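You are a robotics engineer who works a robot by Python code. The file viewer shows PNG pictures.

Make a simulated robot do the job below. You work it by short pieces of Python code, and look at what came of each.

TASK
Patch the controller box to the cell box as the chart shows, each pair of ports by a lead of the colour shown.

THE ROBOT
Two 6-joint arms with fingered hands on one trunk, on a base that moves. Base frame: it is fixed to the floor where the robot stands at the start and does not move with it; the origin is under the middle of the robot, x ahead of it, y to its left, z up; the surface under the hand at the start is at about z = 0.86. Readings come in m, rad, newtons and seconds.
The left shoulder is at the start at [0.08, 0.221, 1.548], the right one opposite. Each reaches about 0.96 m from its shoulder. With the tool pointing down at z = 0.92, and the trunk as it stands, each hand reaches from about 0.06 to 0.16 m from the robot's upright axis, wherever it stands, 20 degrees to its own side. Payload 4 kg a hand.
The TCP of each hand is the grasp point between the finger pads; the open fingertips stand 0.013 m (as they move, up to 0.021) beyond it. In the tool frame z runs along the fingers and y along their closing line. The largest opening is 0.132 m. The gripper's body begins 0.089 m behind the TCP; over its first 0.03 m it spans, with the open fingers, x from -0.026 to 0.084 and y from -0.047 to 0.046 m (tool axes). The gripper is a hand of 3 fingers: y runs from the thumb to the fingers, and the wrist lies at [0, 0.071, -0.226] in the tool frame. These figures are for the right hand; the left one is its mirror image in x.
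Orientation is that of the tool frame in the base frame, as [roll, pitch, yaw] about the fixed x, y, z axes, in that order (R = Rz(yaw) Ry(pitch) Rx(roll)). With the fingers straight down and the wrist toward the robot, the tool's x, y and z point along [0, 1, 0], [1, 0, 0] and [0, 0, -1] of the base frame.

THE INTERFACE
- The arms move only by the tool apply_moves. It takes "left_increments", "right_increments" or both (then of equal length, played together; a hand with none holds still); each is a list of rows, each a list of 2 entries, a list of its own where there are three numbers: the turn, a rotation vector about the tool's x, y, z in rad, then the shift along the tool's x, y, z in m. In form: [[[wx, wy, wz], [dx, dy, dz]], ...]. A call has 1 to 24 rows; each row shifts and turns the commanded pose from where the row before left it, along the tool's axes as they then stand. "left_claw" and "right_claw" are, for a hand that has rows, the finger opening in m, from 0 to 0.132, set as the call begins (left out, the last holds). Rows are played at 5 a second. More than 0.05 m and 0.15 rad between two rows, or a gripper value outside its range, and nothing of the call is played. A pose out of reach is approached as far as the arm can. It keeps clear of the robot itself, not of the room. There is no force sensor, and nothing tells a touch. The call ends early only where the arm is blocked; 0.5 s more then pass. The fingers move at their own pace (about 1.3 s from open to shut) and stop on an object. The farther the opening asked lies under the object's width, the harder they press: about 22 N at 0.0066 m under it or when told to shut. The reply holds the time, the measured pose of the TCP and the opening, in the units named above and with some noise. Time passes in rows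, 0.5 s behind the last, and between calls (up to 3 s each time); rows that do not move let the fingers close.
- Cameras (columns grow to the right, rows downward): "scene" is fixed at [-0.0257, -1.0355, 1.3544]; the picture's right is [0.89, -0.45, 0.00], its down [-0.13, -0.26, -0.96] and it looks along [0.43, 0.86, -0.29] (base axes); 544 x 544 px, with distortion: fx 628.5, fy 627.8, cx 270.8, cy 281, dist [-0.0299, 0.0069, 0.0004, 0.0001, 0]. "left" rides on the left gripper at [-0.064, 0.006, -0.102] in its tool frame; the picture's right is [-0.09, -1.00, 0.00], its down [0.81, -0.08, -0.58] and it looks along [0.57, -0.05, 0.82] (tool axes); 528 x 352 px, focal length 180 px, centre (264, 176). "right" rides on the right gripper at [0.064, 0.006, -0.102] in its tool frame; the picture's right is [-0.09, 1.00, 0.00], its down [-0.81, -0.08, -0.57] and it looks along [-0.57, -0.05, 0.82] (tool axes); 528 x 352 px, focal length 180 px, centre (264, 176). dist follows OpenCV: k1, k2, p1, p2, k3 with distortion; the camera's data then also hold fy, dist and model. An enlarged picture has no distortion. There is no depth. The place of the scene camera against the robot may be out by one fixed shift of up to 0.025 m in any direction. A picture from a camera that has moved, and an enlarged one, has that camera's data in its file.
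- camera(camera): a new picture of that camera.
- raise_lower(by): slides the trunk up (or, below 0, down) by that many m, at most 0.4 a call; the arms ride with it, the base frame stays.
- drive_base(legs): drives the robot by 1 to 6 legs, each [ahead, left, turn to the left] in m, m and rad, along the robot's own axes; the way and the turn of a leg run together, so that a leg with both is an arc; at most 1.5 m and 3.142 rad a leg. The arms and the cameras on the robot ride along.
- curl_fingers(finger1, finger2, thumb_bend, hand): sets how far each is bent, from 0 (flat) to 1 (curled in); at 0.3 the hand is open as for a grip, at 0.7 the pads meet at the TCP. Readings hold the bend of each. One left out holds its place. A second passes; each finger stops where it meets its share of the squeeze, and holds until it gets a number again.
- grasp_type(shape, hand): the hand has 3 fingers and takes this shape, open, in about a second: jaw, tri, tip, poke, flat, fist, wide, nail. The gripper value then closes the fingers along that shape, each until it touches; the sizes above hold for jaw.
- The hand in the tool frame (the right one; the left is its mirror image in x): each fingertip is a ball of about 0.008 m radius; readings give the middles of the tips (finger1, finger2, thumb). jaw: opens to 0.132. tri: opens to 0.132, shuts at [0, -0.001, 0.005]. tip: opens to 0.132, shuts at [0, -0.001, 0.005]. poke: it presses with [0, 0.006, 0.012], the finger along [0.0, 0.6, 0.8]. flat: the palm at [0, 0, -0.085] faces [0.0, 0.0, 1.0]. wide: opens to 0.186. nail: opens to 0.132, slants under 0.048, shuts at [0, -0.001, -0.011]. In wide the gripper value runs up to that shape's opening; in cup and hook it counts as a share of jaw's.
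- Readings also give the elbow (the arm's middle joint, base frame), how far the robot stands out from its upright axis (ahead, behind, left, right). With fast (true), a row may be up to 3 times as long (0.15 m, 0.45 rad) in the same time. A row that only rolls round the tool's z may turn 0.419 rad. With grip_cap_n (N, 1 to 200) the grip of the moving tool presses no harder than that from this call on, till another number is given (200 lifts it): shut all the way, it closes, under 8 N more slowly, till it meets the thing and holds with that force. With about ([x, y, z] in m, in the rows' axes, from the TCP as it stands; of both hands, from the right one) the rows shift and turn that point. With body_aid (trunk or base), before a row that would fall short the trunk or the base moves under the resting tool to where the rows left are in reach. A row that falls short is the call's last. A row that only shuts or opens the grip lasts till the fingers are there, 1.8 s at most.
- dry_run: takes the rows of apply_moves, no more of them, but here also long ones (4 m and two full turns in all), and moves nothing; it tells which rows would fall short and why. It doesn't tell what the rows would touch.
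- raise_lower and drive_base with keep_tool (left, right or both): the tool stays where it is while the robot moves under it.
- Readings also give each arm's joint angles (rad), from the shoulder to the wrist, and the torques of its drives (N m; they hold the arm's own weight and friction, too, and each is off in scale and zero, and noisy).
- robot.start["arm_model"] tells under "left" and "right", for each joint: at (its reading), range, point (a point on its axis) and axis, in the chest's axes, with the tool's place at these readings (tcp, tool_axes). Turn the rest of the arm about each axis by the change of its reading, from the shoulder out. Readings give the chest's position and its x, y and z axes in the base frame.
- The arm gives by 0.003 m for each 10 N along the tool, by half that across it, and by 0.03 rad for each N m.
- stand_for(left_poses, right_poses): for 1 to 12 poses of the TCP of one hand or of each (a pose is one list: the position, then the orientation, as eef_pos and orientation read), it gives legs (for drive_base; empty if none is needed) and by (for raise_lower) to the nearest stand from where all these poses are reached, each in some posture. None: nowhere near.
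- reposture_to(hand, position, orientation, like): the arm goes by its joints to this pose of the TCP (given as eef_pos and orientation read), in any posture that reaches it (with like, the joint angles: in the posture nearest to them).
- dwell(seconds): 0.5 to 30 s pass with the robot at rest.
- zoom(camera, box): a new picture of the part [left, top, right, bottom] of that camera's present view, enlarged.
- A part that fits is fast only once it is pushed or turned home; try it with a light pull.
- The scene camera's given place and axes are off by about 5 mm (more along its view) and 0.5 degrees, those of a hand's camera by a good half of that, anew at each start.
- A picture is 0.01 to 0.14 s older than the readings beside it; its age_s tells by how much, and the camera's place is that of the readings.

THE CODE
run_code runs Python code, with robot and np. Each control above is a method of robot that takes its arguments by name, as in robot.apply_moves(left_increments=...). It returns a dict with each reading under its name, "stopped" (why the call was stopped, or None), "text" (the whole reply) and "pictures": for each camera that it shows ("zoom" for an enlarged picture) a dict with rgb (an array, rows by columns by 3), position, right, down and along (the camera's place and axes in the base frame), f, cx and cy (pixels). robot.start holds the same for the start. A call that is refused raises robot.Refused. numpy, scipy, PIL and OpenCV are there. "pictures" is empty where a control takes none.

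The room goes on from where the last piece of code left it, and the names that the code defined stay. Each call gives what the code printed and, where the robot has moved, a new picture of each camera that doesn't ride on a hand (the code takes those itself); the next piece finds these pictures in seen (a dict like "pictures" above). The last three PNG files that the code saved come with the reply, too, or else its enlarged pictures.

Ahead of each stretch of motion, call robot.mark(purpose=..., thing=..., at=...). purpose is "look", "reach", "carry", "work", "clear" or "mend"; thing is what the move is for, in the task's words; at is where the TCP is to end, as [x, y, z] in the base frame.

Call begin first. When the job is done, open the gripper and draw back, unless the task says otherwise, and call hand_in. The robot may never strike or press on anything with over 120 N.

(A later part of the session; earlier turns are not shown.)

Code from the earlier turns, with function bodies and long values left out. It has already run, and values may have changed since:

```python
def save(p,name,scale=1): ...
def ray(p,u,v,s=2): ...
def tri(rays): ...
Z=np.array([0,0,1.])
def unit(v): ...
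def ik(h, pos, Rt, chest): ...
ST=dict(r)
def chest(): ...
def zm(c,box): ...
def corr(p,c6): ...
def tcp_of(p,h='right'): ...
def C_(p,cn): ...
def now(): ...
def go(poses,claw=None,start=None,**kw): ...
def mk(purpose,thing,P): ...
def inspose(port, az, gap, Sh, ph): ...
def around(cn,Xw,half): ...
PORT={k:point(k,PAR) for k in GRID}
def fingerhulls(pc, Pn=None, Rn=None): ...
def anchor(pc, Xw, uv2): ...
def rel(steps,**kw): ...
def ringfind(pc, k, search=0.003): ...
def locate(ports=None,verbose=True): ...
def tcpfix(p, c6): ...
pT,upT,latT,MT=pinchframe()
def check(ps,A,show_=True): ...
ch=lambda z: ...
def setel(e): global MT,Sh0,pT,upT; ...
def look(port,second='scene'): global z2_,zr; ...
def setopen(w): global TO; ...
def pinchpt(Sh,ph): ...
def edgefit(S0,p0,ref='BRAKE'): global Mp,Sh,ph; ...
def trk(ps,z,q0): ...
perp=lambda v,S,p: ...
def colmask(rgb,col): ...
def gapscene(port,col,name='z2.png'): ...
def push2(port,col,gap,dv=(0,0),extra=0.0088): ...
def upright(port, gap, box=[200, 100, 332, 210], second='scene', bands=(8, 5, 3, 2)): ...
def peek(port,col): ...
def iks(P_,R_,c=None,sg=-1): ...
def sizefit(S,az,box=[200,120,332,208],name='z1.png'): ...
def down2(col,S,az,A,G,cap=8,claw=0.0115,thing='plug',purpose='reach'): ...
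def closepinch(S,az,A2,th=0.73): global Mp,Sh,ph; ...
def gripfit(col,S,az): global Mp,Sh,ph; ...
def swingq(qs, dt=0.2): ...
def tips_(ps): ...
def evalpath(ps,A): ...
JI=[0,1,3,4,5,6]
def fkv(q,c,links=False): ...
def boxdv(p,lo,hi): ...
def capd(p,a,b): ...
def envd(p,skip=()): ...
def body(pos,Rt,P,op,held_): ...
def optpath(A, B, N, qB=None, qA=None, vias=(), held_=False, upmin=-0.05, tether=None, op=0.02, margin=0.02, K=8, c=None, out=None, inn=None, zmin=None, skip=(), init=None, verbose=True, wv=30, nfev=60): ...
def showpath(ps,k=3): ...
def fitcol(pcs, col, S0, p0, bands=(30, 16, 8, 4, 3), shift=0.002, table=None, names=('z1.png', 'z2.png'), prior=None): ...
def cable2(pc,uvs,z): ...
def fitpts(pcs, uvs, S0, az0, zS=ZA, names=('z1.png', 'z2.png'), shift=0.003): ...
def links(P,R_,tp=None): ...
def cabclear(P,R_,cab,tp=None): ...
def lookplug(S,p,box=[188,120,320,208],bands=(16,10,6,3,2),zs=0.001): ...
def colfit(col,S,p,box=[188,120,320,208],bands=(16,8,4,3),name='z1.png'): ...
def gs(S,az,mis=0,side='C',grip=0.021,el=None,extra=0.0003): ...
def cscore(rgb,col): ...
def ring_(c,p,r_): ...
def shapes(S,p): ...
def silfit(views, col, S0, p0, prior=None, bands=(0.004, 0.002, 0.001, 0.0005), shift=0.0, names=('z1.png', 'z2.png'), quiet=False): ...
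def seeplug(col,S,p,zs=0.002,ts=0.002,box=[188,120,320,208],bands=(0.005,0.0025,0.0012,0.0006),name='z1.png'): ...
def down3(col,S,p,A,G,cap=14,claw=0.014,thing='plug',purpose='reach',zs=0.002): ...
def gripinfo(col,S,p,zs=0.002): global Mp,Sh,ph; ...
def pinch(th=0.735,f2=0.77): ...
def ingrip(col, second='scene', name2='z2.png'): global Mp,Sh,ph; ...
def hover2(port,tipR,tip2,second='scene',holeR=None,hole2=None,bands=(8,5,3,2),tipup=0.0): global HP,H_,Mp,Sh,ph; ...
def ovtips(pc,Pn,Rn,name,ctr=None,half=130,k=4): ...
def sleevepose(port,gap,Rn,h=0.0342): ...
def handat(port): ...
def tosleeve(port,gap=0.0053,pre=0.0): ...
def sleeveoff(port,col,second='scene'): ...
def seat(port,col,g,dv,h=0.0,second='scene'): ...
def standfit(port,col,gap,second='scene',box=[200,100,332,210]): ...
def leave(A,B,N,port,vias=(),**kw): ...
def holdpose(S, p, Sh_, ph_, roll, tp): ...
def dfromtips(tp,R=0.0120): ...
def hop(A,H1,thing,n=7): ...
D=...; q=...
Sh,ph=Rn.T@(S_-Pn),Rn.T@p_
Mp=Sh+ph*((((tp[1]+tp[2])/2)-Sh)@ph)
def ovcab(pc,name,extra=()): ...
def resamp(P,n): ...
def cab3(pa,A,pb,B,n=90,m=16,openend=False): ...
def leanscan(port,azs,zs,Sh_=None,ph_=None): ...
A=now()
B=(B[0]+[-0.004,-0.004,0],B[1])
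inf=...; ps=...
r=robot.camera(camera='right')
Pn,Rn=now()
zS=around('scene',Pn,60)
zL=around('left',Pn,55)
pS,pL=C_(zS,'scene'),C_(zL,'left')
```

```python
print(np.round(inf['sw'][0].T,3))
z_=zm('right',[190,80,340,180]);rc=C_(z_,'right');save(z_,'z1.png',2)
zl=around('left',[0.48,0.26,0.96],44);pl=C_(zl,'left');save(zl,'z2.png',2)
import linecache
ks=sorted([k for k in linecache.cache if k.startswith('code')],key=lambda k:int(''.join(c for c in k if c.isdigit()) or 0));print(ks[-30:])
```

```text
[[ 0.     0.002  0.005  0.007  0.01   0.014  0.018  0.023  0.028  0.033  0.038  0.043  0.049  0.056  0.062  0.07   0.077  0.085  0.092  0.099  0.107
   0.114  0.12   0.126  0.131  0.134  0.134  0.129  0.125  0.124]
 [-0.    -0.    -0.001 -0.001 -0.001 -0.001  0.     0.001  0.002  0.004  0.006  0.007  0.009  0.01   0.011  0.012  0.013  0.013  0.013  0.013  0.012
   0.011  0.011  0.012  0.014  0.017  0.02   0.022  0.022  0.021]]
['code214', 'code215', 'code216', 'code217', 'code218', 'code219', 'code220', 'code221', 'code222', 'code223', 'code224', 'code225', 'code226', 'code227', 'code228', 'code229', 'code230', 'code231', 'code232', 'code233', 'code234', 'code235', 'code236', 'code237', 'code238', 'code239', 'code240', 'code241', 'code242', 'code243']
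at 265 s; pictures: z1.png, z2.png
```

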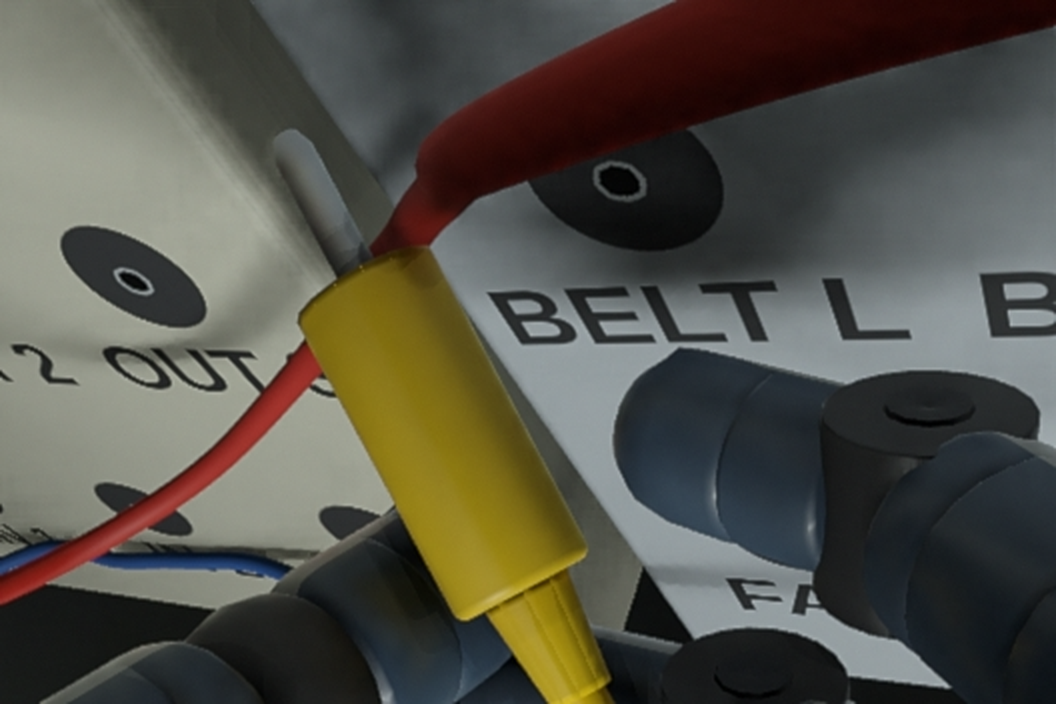

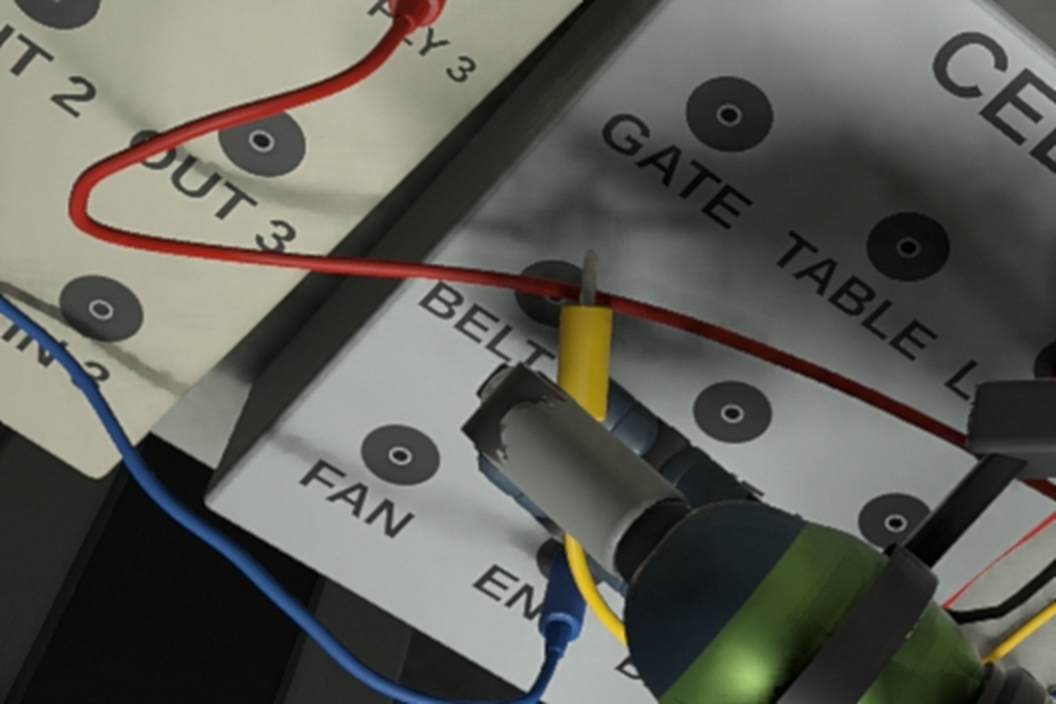

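```python
T_,er=tri([ray(rc,286,132),ray(pl,591,251)]);S_,er2=tri([ray(rc,366,287),ray(pl,586,307)]);print(T_,er,S_,er2,unit(T_-S_),np.linalg.norm(T_-S_))
Pn,Rn=tcp_of(z_);print('tool',Rn.T@(S_-Pn),Rn.T@unit(T_-S_))
zn=around('scene',[0.42,-0.10,0.87],70);pn=C_(zn,'scene');save(zn,'z1.png',2)
r=robot.camera(camera='left');save(r['pictures']['left'],'z2.png',2)
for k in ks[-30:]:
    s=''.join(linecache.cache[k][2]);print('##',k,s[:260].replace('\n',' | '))
```

```text
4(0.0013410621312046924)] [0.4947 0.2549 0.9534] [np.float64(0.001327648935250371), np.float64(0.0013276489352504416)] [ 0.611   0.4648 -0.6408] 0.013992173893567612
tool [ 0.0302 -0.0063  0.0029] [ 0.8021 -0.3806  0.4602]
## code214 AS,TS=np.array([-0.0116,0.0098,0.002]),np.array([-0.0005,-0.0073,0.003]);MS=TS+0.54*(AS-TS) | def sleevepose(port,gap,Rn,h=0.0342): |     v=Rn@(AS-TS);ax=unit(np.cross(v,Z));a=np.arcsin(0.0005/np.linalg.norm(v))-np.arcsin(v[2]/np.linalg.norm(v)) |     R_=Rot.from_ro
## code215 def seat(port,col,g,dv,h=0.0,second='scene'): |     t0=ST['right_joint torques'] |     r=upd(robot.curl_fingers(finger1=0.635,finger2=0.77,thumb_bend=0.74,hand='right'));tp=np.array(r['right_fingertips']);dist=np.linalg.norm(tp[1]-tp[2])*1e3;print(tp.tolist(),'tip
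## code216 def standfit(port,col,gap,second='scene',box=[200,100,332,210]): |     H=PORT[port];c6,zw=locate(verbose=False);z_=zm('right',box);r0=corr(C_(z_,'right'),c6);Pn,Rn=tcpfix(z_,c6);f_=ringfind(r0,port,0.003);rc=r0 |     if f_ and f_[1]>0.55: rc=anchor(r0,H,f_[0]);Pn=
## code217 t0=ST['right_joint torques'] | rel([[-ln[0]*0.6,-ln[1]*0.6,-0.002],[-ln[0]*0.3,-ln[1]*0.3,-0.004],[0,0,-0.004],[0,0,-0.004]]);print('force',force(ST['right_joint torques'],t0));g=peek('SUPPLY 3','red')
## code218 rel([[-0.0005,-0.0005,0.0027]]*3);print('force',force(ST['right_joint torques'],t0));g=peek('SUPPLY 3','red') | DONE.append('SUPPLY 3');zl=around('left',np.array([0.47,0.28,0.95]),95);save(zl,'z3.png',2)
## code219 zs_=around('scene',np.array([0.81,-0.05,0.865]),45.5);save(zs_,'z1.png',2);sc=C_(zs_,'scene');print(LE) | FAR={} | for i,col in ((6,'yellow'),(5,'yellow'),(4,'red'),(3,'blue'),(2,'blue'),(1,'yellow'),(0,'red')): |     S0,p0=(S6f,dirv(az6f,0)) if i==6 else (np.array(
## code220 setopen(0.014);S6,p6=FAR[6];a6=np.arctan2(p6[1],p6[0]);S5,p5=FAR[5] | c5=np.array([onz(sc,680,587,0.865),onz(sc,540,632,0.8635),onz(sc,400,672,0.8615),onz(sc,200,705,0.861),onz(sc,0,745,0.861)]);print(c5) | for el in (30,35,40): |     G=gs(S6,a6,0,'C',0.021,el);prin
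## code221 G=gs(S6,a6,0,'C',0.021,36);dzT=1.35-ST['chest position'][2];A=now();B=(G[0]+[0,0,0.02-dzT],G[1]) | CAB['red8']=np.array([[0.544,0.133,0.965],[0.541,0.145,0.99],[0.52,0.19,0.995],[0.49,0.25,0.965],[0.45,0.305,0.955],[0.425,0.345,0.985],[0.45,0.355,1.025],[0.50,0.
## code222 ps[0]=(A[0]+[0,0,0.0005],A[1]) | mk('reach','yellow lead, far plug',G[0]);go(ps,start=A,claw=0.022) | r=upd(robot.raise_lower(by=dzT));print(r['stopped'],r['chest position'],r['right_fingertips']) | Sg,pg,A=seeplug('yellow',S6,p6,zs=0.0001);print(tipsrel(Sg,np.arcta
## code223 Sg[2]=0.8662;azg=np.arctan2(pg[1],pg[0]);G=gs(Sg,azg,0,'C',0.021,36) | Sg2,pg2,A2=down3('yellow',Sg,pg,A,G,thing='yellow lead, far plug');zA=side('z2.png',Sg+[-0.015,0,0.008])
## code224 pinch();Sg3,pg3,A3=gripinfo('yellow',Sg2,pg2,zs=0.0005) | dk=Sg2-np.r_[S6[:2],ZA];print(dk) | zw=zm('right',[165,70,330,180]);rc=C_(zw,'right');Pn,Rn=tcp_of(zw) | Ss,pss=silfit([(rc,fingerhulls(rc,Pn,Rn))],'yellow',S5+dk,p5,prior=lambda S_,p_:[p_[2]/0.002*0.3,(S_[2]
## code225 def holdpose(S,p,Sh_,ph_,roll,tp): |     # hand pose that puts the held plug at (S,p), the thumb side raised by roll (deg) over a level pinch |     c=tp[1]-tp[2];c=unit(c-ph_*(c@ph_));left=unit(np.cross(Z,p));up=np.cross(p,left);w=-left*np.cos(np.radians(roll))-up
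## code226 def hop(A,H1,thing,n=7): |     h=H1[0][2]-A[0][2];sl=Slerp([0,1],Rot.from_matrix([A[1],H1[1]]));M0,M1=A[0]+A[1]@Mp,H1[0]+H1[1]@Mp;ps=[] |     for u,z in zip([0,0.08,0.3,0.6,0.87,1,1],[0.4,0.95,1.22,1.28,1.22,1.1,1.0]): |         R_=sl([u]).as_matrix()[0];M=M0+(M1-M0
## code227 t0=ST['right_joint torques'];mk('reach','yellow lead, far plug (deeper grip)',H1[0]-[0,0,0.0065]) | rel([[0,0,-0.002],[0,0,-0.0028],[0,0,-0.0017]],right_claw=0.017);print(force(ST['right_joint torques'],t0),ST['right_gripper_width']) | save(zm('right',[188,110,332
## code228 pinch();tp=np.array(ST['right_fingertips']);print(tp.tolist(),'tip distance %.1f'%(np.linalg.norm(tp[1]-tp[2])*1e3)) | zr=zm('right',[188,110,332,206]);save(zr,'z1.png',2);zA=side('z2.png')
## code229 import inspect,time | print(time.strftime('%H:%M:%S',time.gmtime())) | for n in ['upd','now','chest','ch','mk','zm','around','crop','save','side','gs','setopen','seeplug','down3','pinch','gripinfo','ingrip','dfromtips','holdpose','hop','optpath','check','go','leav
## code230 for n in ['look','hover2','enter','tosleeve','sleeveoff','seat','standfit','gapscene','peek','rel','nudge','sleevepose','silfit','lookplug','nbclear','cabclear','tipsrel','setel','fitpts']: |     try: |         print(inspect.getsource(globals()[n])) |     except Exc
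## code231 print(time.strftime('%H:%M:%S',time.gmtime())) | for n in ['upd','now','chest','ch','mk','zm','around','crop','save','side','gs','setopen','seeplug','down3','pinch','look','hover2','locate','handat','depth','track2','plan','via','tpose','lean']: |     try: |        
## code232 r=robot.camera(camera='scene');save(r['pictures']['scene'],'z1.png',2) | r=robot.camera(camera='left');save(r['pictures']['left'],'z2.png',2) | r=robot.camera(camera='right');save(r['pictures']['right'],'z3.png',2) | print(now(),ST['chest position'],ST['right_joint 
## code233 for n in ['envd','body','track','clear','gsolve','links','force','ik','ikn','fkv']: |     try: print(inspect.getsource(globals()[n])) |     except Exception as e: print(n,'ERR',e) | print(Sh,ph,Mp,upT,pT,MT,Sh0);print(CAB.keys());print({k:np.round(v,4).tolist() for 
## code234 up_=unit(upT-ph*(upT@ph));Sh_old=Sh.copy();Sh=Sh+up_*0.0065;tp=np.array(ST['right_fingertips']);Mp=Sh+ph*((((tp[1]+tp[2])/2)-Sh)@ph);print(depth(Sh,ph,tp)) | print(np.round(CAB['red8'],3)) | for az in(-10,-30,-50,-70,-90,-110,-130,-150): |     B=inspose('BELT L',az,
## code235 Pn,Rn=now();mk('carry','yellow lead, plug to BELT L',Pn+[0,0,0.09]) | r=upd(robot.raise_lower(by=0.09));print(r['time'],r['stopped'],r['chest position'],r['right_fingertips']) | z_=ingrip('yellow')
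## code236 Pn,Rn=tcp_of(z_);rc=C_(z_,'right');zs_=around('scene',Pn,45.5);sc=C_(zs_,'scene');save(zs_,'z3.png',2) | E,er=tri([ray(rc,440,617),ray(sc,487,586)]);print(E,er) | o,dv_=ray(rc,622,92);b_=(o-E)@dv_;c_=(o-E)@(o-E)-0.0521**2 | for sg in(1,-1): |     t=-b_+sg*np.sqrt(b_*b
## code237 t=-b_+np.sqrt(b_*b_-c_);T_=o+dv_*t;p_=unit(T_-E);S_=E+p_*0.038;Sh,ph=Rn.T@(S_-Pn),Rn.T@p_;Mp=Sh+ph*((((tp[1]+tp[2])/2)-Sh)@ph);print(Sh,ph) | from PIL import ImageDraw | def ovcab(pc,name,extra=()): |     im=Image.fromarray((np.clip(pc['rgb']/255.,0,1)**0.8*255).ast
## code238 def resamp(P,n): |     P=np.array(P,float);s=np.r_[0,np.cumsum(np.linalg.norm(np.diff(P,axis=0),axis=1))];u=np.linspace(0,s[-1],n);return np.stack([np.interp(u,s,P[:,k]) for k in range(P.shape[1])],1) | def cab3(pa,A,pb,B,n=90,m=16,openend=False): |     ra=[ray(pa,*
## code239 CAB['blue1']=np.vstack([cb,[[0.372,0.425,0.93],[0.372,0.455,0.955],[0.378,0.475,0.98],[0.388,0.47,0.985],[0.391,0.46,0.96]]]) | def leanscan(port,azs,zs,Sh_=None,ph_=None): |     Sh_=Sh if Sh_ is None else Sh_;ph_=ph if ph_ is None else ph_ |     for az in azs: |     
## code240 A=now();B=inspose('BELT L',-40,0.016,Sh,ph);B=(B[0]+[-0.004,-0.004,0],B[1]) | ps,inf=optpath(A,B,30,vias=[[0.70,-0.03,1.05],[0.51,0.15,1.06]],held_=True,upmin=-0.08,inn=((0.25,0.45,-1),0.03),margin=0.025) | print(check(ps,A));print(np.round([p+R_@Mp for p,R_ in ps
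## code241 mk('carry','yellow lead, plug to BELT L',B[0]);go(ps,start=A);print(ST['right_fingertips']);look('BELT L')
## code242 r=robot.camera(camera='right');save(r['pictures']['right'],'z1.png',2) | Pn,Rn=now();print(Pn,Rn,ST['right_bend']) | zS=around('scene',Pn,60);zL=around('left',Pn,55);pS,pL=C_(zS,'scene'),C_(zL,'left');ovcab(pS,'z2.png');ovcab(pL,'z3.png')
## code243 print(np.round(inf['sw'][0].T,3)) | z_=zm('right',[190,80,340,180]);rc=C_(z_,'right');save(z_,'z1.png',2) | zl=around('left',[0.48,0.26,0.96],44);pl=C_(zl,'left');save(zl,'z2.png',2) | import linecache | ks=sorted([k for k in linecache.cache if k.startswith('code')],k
at 265 s; pictures: z1.png, z2.png
```

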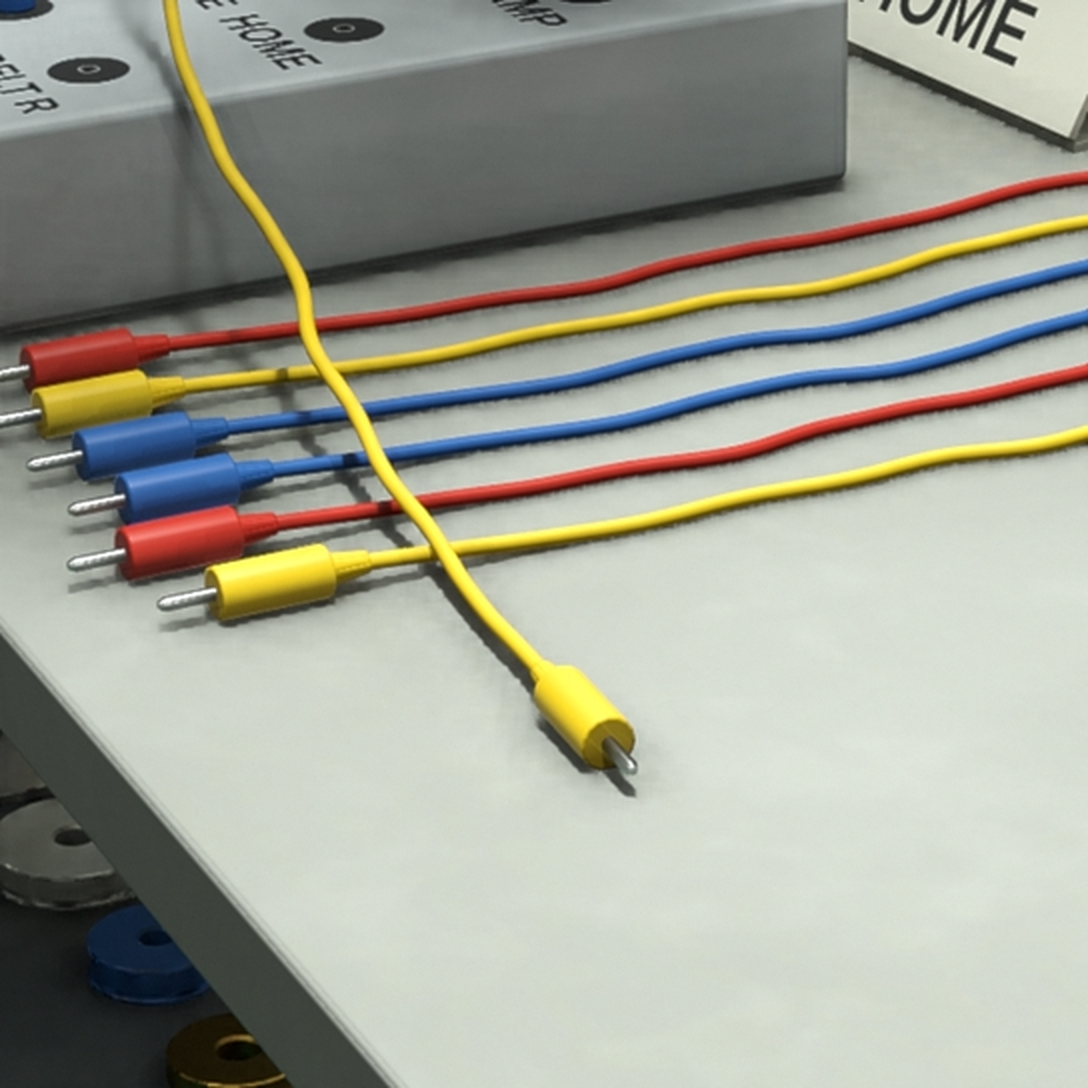

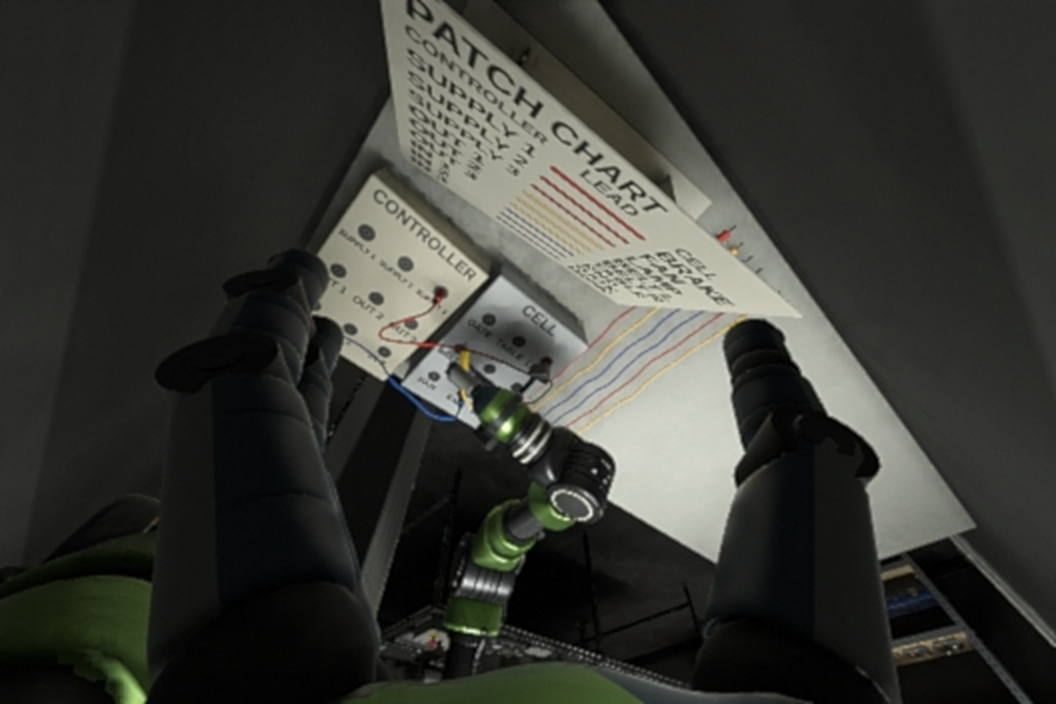

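```python
setopen(0.014)
for S in([0.485,0.215,0.9242],[0.47,0.18,0.9242]):
  for az in(0,20,40,60,80,100):
    for el in(36,45):
        G=gs(np.array(S),np.radians(az),0,'C',0.021,el);o=[]
        for z in(1.36,1.44,1.52):
            s=[x for x in ik('right',*G,ch(z)) if x[0][5]<0]
            o.append(round(float(s[0][1]),2) if s else None)
            if z==1.44 and s: q=s[0][0];pe,Re,Pe=fkv(q[JI][None],ch(z),True);b,rad=body(pe,Re,Pe,0.02,False);D=(envd(b)-rad[:,None])[0].min(0)
        print(S[:2],az,el,o,np.round(q,2),'plugs %d cables %d'%(D[7]*1e3,D[8]*1e3))
setel(36)
```

```text
[0.485, 0.215] 0 36 [0.39, 0.59, 0.84] [-0.69 -0.26  0.    1.97  0.3  -0.82  1.46] plugs -4 cables -10
[0.485, 0.215] 0 45 [0.38, 0.57, 0.81] [-0.63 -0.2   0.    1.99  0.4  -1.02  1.47] plugs 1 cables -4
[0.485, 0.215] 20 36 [0.39, 0.59, 0.84] [-0.45 -0.25  0.    1.97  0.75 -1.12  0.84] plugs -8 cables -6
[0.485, 0.215] 20 45 [0.4, 0.59, 0.82] [-0.43 -0.18  0.    1.97  0.72 -1.32  0.99] plugs -3 cables -15
[0.485, 0.215] 40 36 [0.33, 0.47, 0.61] [-0.25 -0.15  0.    1.88  0.92 -1.53  0.48] plugs -11 cables 2
[0.485, 0.215] 40 45 [0.19, 0.34, 0.49] [-0.28 -0.07  0.    1.87  0.86 -1.67  0.65] plugs -14 cables 2
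[0.485, 0.215] 60 36 [-0.0, 0.12, 0.26] [-0.16  0.01  0.    1.71  0.96 -1.88  0.22] plugs 19 cables 23
[0.485, 0.215] 60 45 [-0.11, 0.03, 0.18] [-0.21  0.07  0.    1.71  0.89 -1.98  0.36] plugs 15 cables 24
[0.485, 0.215] 80 36 [-0.27, -0.14, 0.02] [-0.14  0.2   0.    1.47  0.88 -2.15 -0.06] plugs -1 cables 12
[0.485, 0.215] 80 45 [-0.35, -0.2, -0.03] [-0.2   0.24  0.    1.5   0.8  -2.21  0.05] plugs 0 cables 9
[0.485, 0.215] 100 36 [-0.47, -0.3, -0.07] [-0.18  0.41  0.    1.18  0.68 -2.31 -0.42] plugs -10 cables -13
[0.485, 0.215] 100 45 [-0.52, -0.34, -0.12] [-0.23  0.42  0.    1.24  0.58 -2.35 -0.33] plugs 0 cables -13
[0.47, 0.18] 0 36 [0.31, 0.52, 0.77] [-0.63 -0.35  0.    2.04  0.37 -0.82  1.37] plugs -3 cables -2
[0.47, 0.18] 0 45 [0.3, 0.5, 0.73] [-0.56 -0.28  0.    2.07  0.46 -1.04  1.4 ] plugs -2 cables -9
[0.47, 0.18] 20 36 [0.32, 0.53, 0.78] [-0.35 -0.33  0.    2.03  0.8  -1.18  0.76] plugs -8 cables -4
[0.47, 0.18] 20 45 [0.33, 0.53, 0.76] [-0.34 -0.25  0.    2.04  0.76 -1.37  0.91] plugs -7 cables -2
[0.47, 0.18] 40 36 [0.26, 0.4, 0.54] [-0.16 -0.21  0.    1.93  0.94 -1.61  0.42] plugs 11 cables 19
[0.47, 0.18] 40 45 [0.12, 0.27, 0.42] [-0.19 -0.14  0.    1.94  0.88 -1.74  0.59] plugs 11 cables 18
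[0.47, 0.18] 60 36 [-0.08, 0.05, 0.19] [-0.07 -0.04  0.    1.76  0.95 -1.96  0.17] plugs 27 cables 35
[0.47, 0.18] 60 45 [-0.17, -0.04, 0.12] [-0.13  0.02  0.    1.77  0.88 -2.04  0.32] plugs 27 cables 33
[0.47, 0.18] 80 36 [-0.34, -0.21, -0.04] [-0.07  0.15  0.    1.54  0.87 -2.21 -0.11] plugs 29 cables 38
[0.47, 0.18] 80 45 [-0.41, -0.27, -0.09] [-0.13  0.18  0.    1.57  0.78 -2.27  0.01] plugs 22 cables 35
[0.47, 0.18] 100 36 [-0.53, -0.36, -0.15] [-0.12  0.34  0.    1.28  0.65 -2.37 -0.46] plugs 0 cables 16
[0.47, 0.18] 100 45 [-0.58, -0.4, -0.19] [-0.17  0.35  0.    1.34  0.55 -2.41 -0.38] plugs -4 cables 12
at 265 s; pictures: none, as the robot has not moved
```

```python
A=now();G=gs(np.array([0.472,0.182,0.9242]),np.radians(48),0,'C',0.021,36);B=(G[0]+[0,0,0.005],G[1])
ps,inf=optpath(A,B,17,out=((-0.35,-1,0.35),0.03),inn=(-Z,0.015),margin=0.015,skip=('red8',))
print(check(ps,A));print(np.round([p+R_@MT for p,R_ in ps],3));print(np.round(inf['Q'][::3],2))
for Q in inf['Q'][::2]:
    pe,Re,Pe=fkv(Q[JI][None],chest(),True);b,rad=body(pe,Re,Pe,0.02,False);D=(envd(b)-rad[:,None])[0].min(0);print(np.round(D[[3,7,8]]*1e3),end=' ')
```

```text
{'cost': 0.26, 'pen': {'rot': 0.12, 'q': 0.06, 'qacc': 0.06}, 'clear': {'cell': 0.009, 'plugs': 0.015, 'cables': 0.021}, 'wmax': 0.138, 'vmax': 0.009}
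right 17 rows; far: [] min margin 0.21 max step 0.15 end q [-0.12 -0.14  0.    1.89  0.96 -1.77  0.34]
right clear {'table': (0.063, 16, 1), 'back': (0.315, 0, 10), 'left': (0.241, 0, 2), 'cell': (0.003, 16, 1), 'ctrl': (0.056, 0, 2), 'chart': (0.153, 0, 8)}
every row is in reach
True
[[0.458 0.25  0.971]
 [0.455 0.242 0.974]
 [0.452 0.235 0.977]
 [0.45  0.227 0.979]
 [0.448 0.218 0.981]
 [0.447 0.209 0.981]
 [0.448 0.201 0.979]
 [0.449 0.192 0.975]
 [0.451 0.185 0.97 ]
 [0.453 0.178 0.965]
 [0.455 0.172 0.959]
 [0.457 0.168 0.953]
 [0.458 0.166 0.947]
 [0.458 0.166 0.942]
 [0.457 0.166 0.937]
 [0.458 0.166 0.932]
 [0.458 0.166 0.93 ]]
[[-0.27  0.26  0.    1.51  1.18 -1.48  2.42]
 [-0.25  0.2   0.    1.65  1.2  -1.58  2.18]
 [-0.22  0.12  0.    1.8   1.21 -1.69  1.83]
 [-0.17  0.02  0.    1.89  1.18 -1.77  1.41]
 [-0.13 -0.06  0.    1.92  1.1  -1.79  0.96]
 [-0.12 -0.12  0.    1.91  1.01 -1.78  0.54]]
[25. 38.  2.] [31. 39. 11.] [40. 34. 26.] [45. 32. 36.] [39. 36. 43.] [31. 23. 34.] [21. 15. 29.] [12. 15. 23.] [ 6. 17. 22.]
at 265 s; pictures: scene, 1080_zoom.png
```

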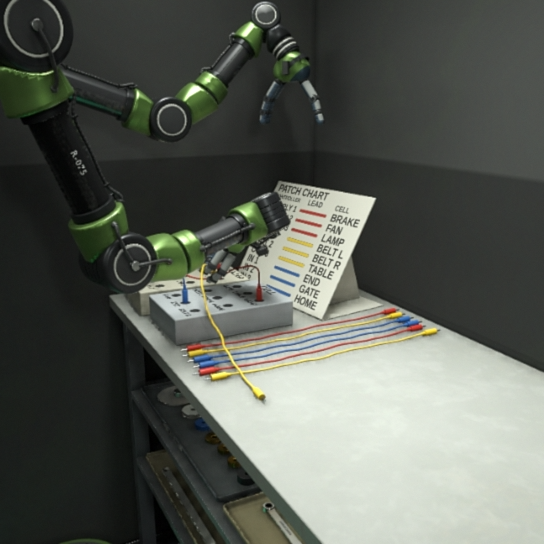

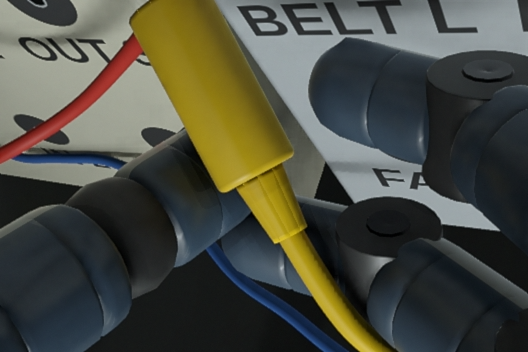

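```python
mk('mend','yellow lead, plug that slipped in the grip',B[0]);t0=ST['right_joint torques'];go(ps,start=A);print(ST['right_fingertips'])
z_=zm('right',[150,70,350,203]);save(z_,'z1.png',2)
zS=around('scene',B[0],60);zL=around('left',B[0],55);pS,pL=C_(zS,'scene'),C_(zL,'left');ovcab(pS,'z2.png');ovcab(pL,'z3.png')
```

```text
t 269.3 err [ 1.4338 -0.099   0.5047] mm [-0.0008 -0.0063 -0.0015] w 0.0128 cz 1.4378
[[0.0121, 0.021, 0.0052], [-0.0122, 0.0042, -0.0002], [-0.0002, -0.0039, 0.002]]
at 269 s; pictures: scene, z1.png, z2.png, z3.png
```

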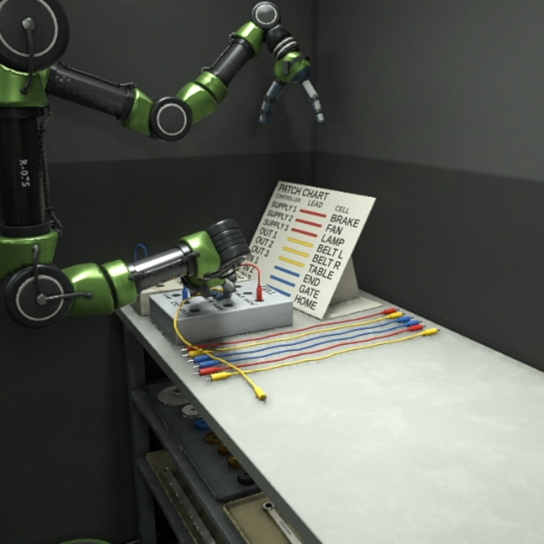

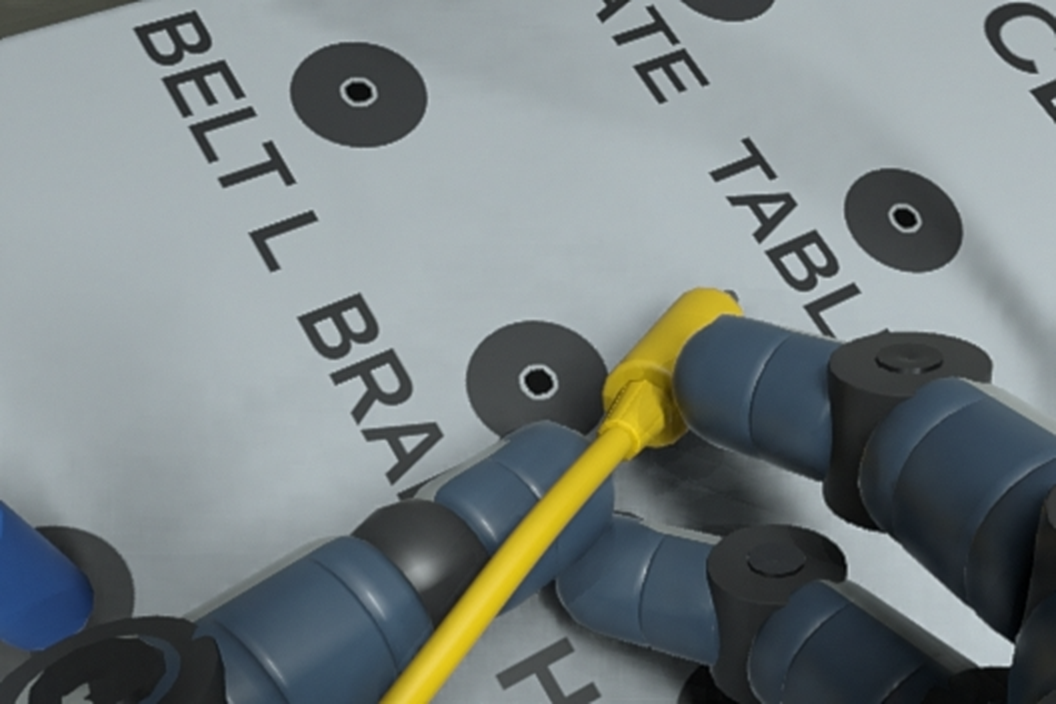

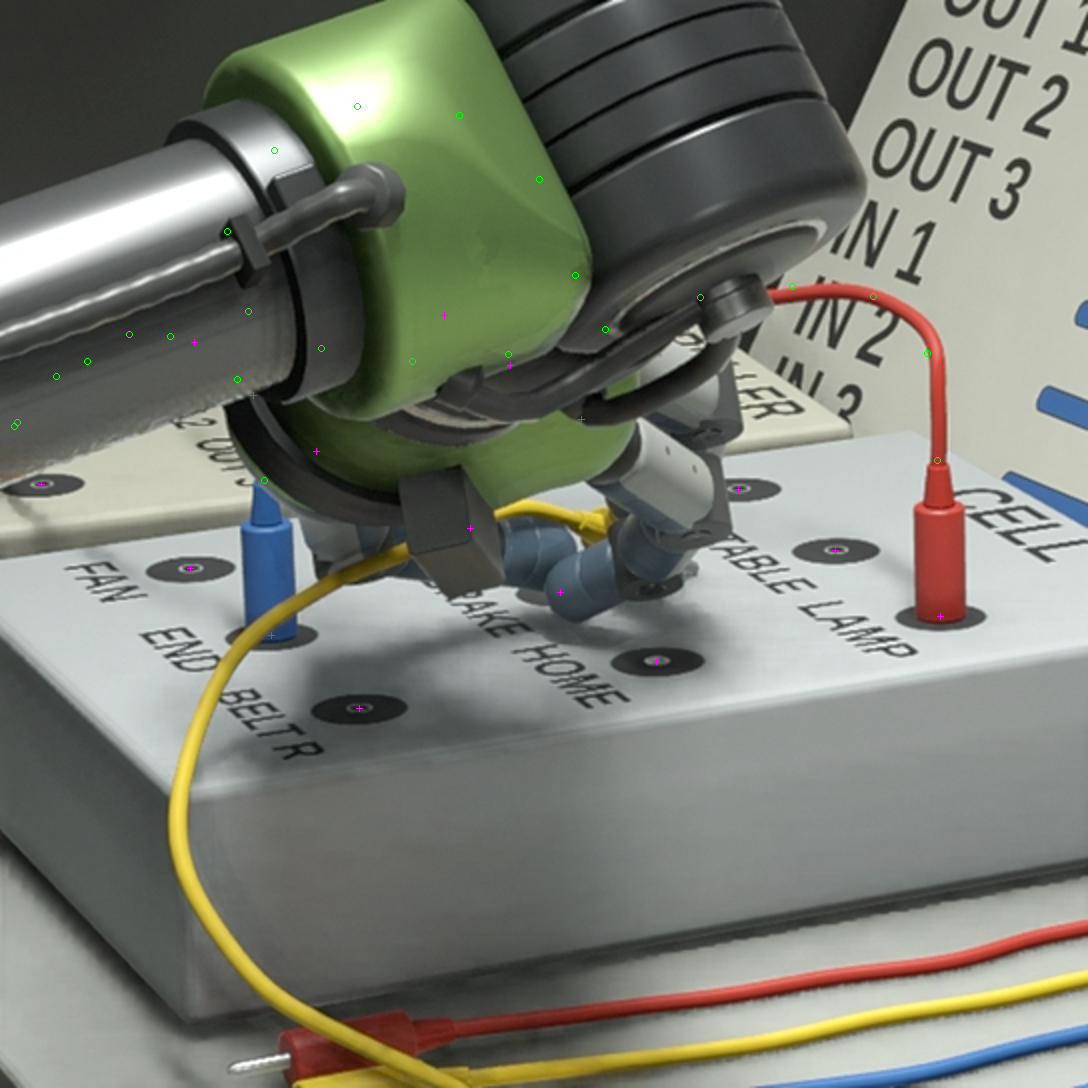

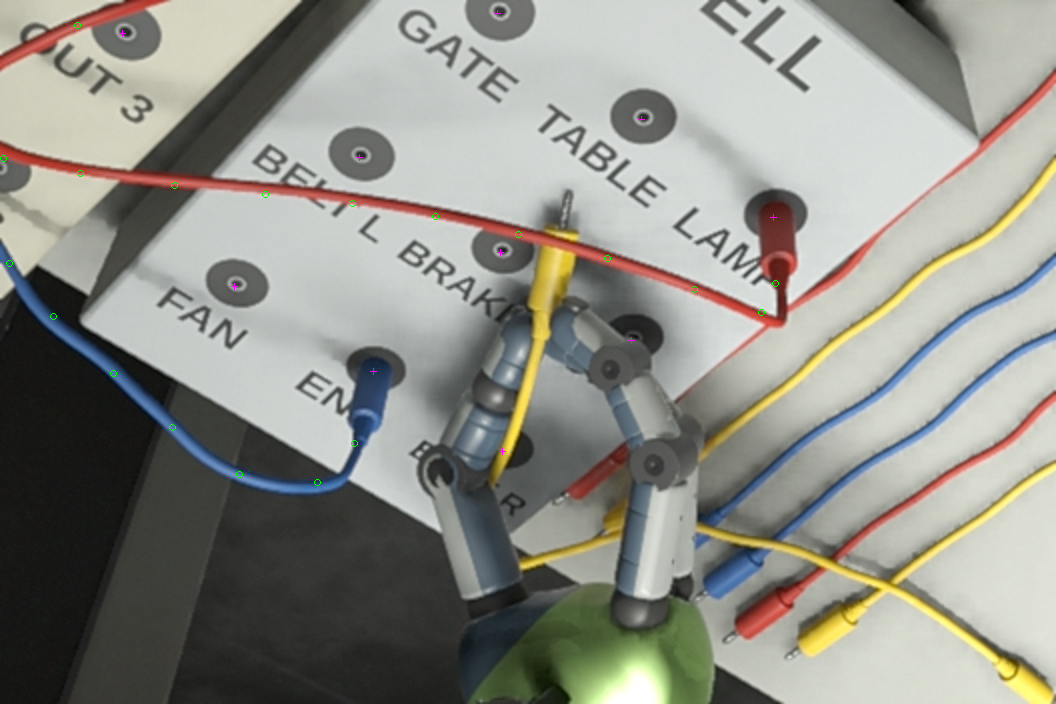

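```python
mk('mend','yellow lead, let the plug settle on the box',B[0]+[0,0,0.002])
rel([[0,0,0.001],[0,0,0.001],[0,0,0]],right_claw=0.024)
z_=zm('right',[150,70,350,203]);save(z_,'z1.png',2)
zS=around('scene',B[0],60);zL=around('left',B[0],55);pS,pL=C_(zS,'scene'),C_(zL,'left');ovcab(pS,'z2.png');ovcab(pL,'z3.png')
```

```text
t 270.0 None moved [-1.1469 -0.8948  0.8802] asked [0. 0. 2.] [[0.0128, 0.0201, 0.0057], [-0.012, 0.0198, 0.0053], [0.0001, -0.0204, 0.0043]] [0.62, 0.63, 0.63] [1.44, 5.15, -1.29, 7.84, 0.82, 0.25, -0.03]
at 270 s; pictures: scene, z1.png, z2.png, z3.png
```

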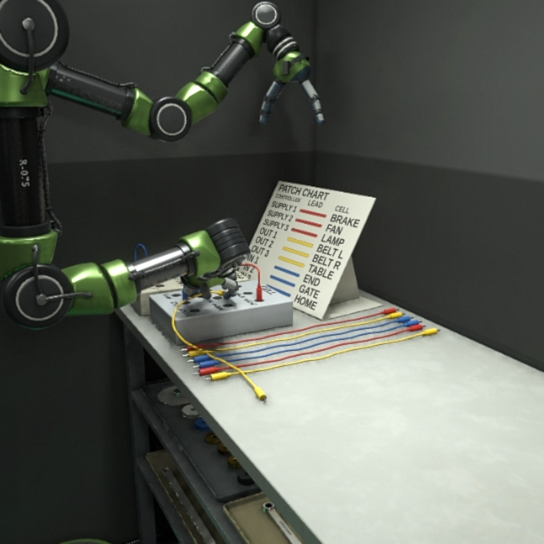

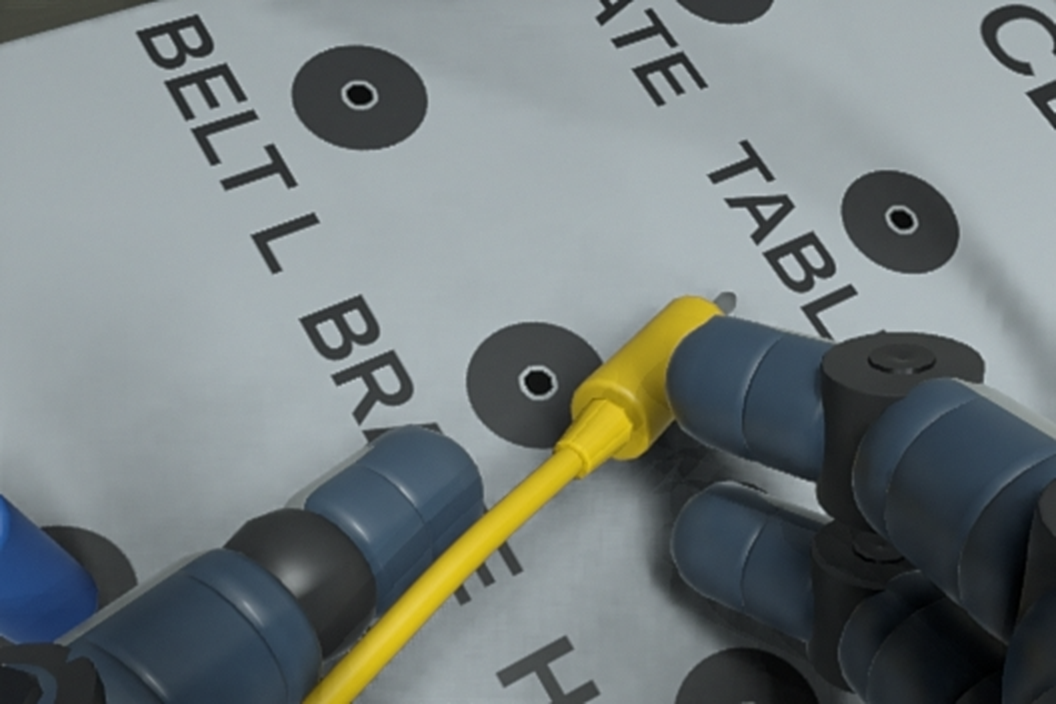

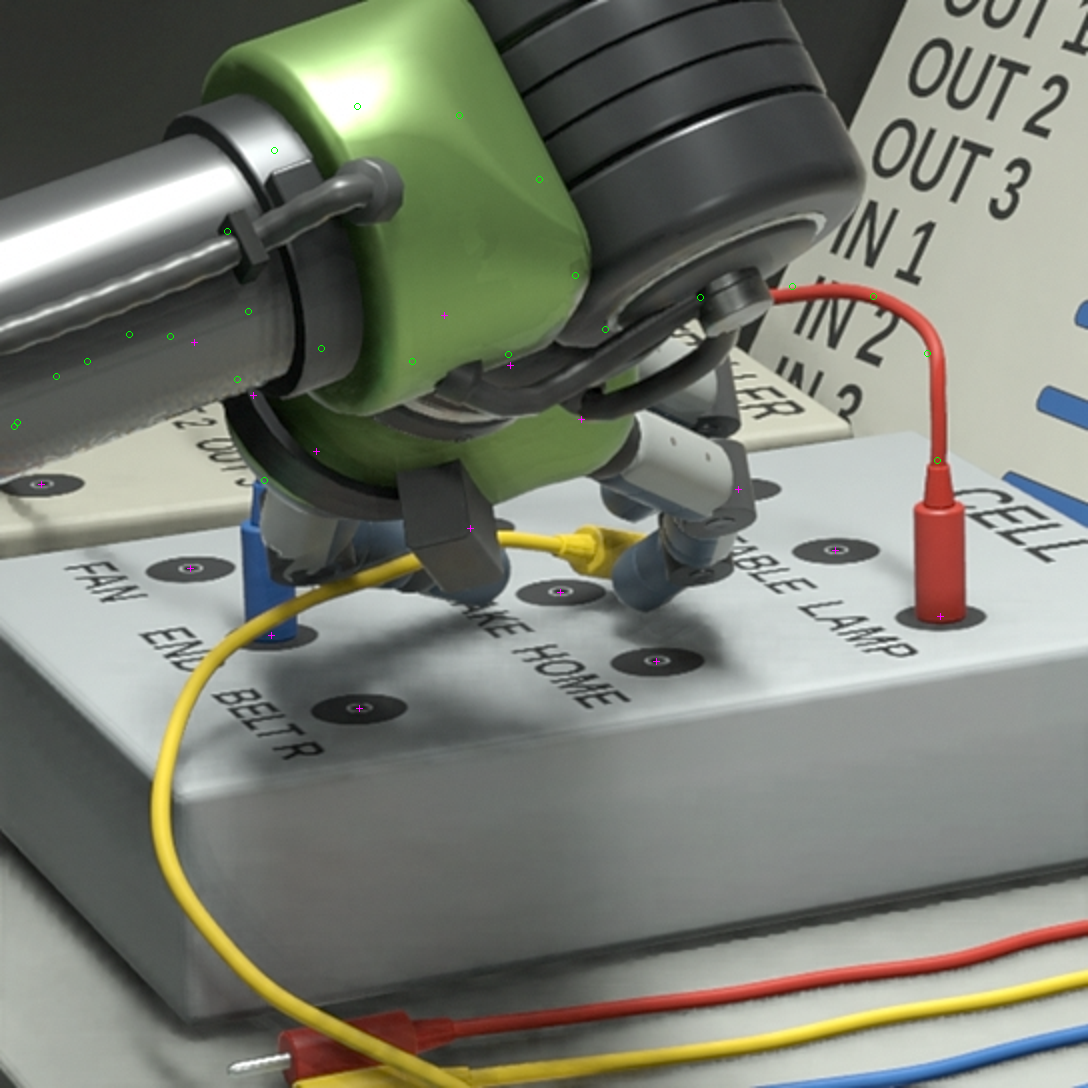

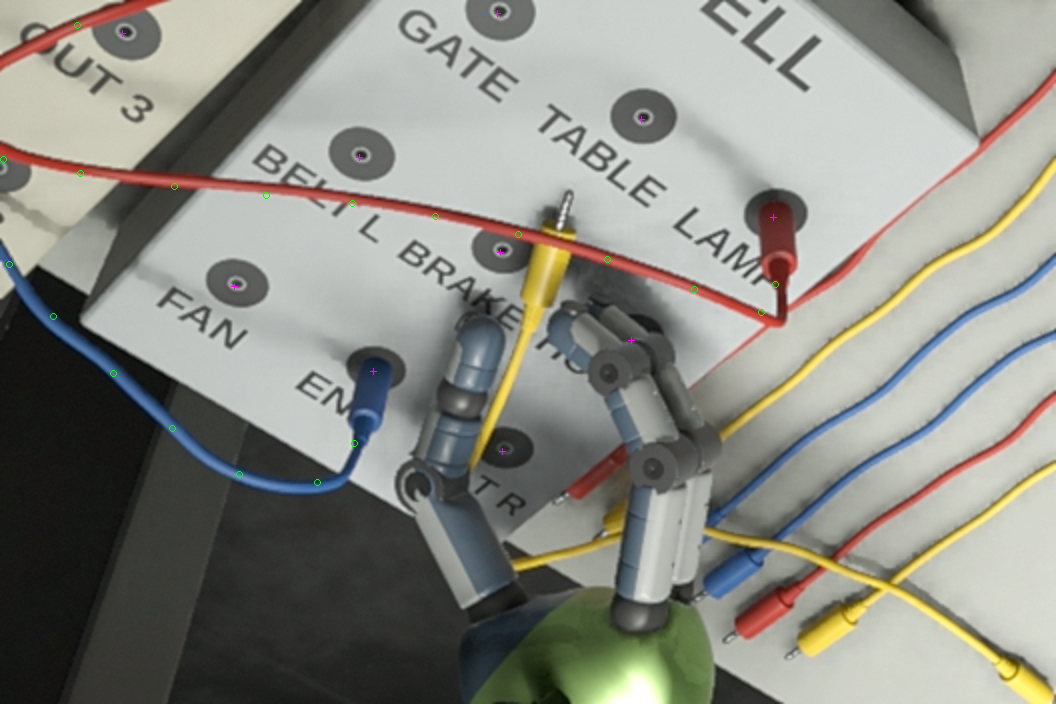

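```python
c6,zw=locate();z_=zm('right',[215,100,325,173]);rc=corr(C_(z_,'right'),c6);Pn,Rn=tcpfix(z_,c6)
def anch(cn,X,port,half):
    zz=around(cn,X,half);s0=C_(zz,cn);f_=ringfind(s0,port,0.004);print(cn,'ring',None if not f_ else round(f_[1],2));return anchor(s0,PORT[port],f_[0]) if f_ and f_[1]>0.5 else s0
X=np.array([0.48,0.185,0.93]);sc=anch('scene',X,'HOME',45.5);lc=anch('left',X,'TABLE',44)
T_,er=tri([ray(C_(zm('right',[150,70,350,203]),'right'),729,298),ray(pL,569,193)]);E_,er2=tri([ray(C_(zm('right',[150,70,350,203]),'right'),573,458),ray(pS,560,545),ray(pL,529,327)]);print(T_,er,E_,er2,np.linalg.norm(T_-E_))
p0=unit(T_-E_);S0=E_+p0*0.038
S2,p2=silfit([(rc,fingerhulls(rc,Pn,Rn)),(sc,fingerhulls(sc,Pn,Rn)),(lc,fingerhulls(lc,Pn,Rn))],'yellow',S0,p0,prior=lambda S,p:[((S+p*0.0125)[2]-0.9182-0.0017)/0.0005],bands=(0.003,0.0015,0.0008),shift=0.001,names=('z1.png','z2.png','z3.png'))
print('grip point over box %.1f'%((S2-p2*0.021)[2]*1e3-918.2))
```

```text
ports ['FAN', 'BELT R', 'BELT L', 'BRAKE', 'HOME', 'GATE', 'TABLE'] [ 0.0002 -0.0001  0.0025 -0.0007 -0.      0.0016] res 0.5
scene ring 1.0
left ring 1.0
[0.5058 0.1926 0.9199] [np.float64(0.00024098858867692915), np.float64(0.00024098858867682398)] [0.4622 0.1735 0.9365] [np.float64(0.000521805018001598), np.float64(0.0003127992171515841), np.float64(0.000674651121862705)] 0.05029903356210529
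S [0.4942 0.187  0.9244] az 23.2 tilt -19.9 misfit [0.113, 0.096, 0.188] shift [-0.2  0.3 -0.2 -0.2] bleed [ 0.7 -0.4 -0.4]
grip point over box 13.3
at 270 s; pictures: z1.png, z2.png, z3.png
```

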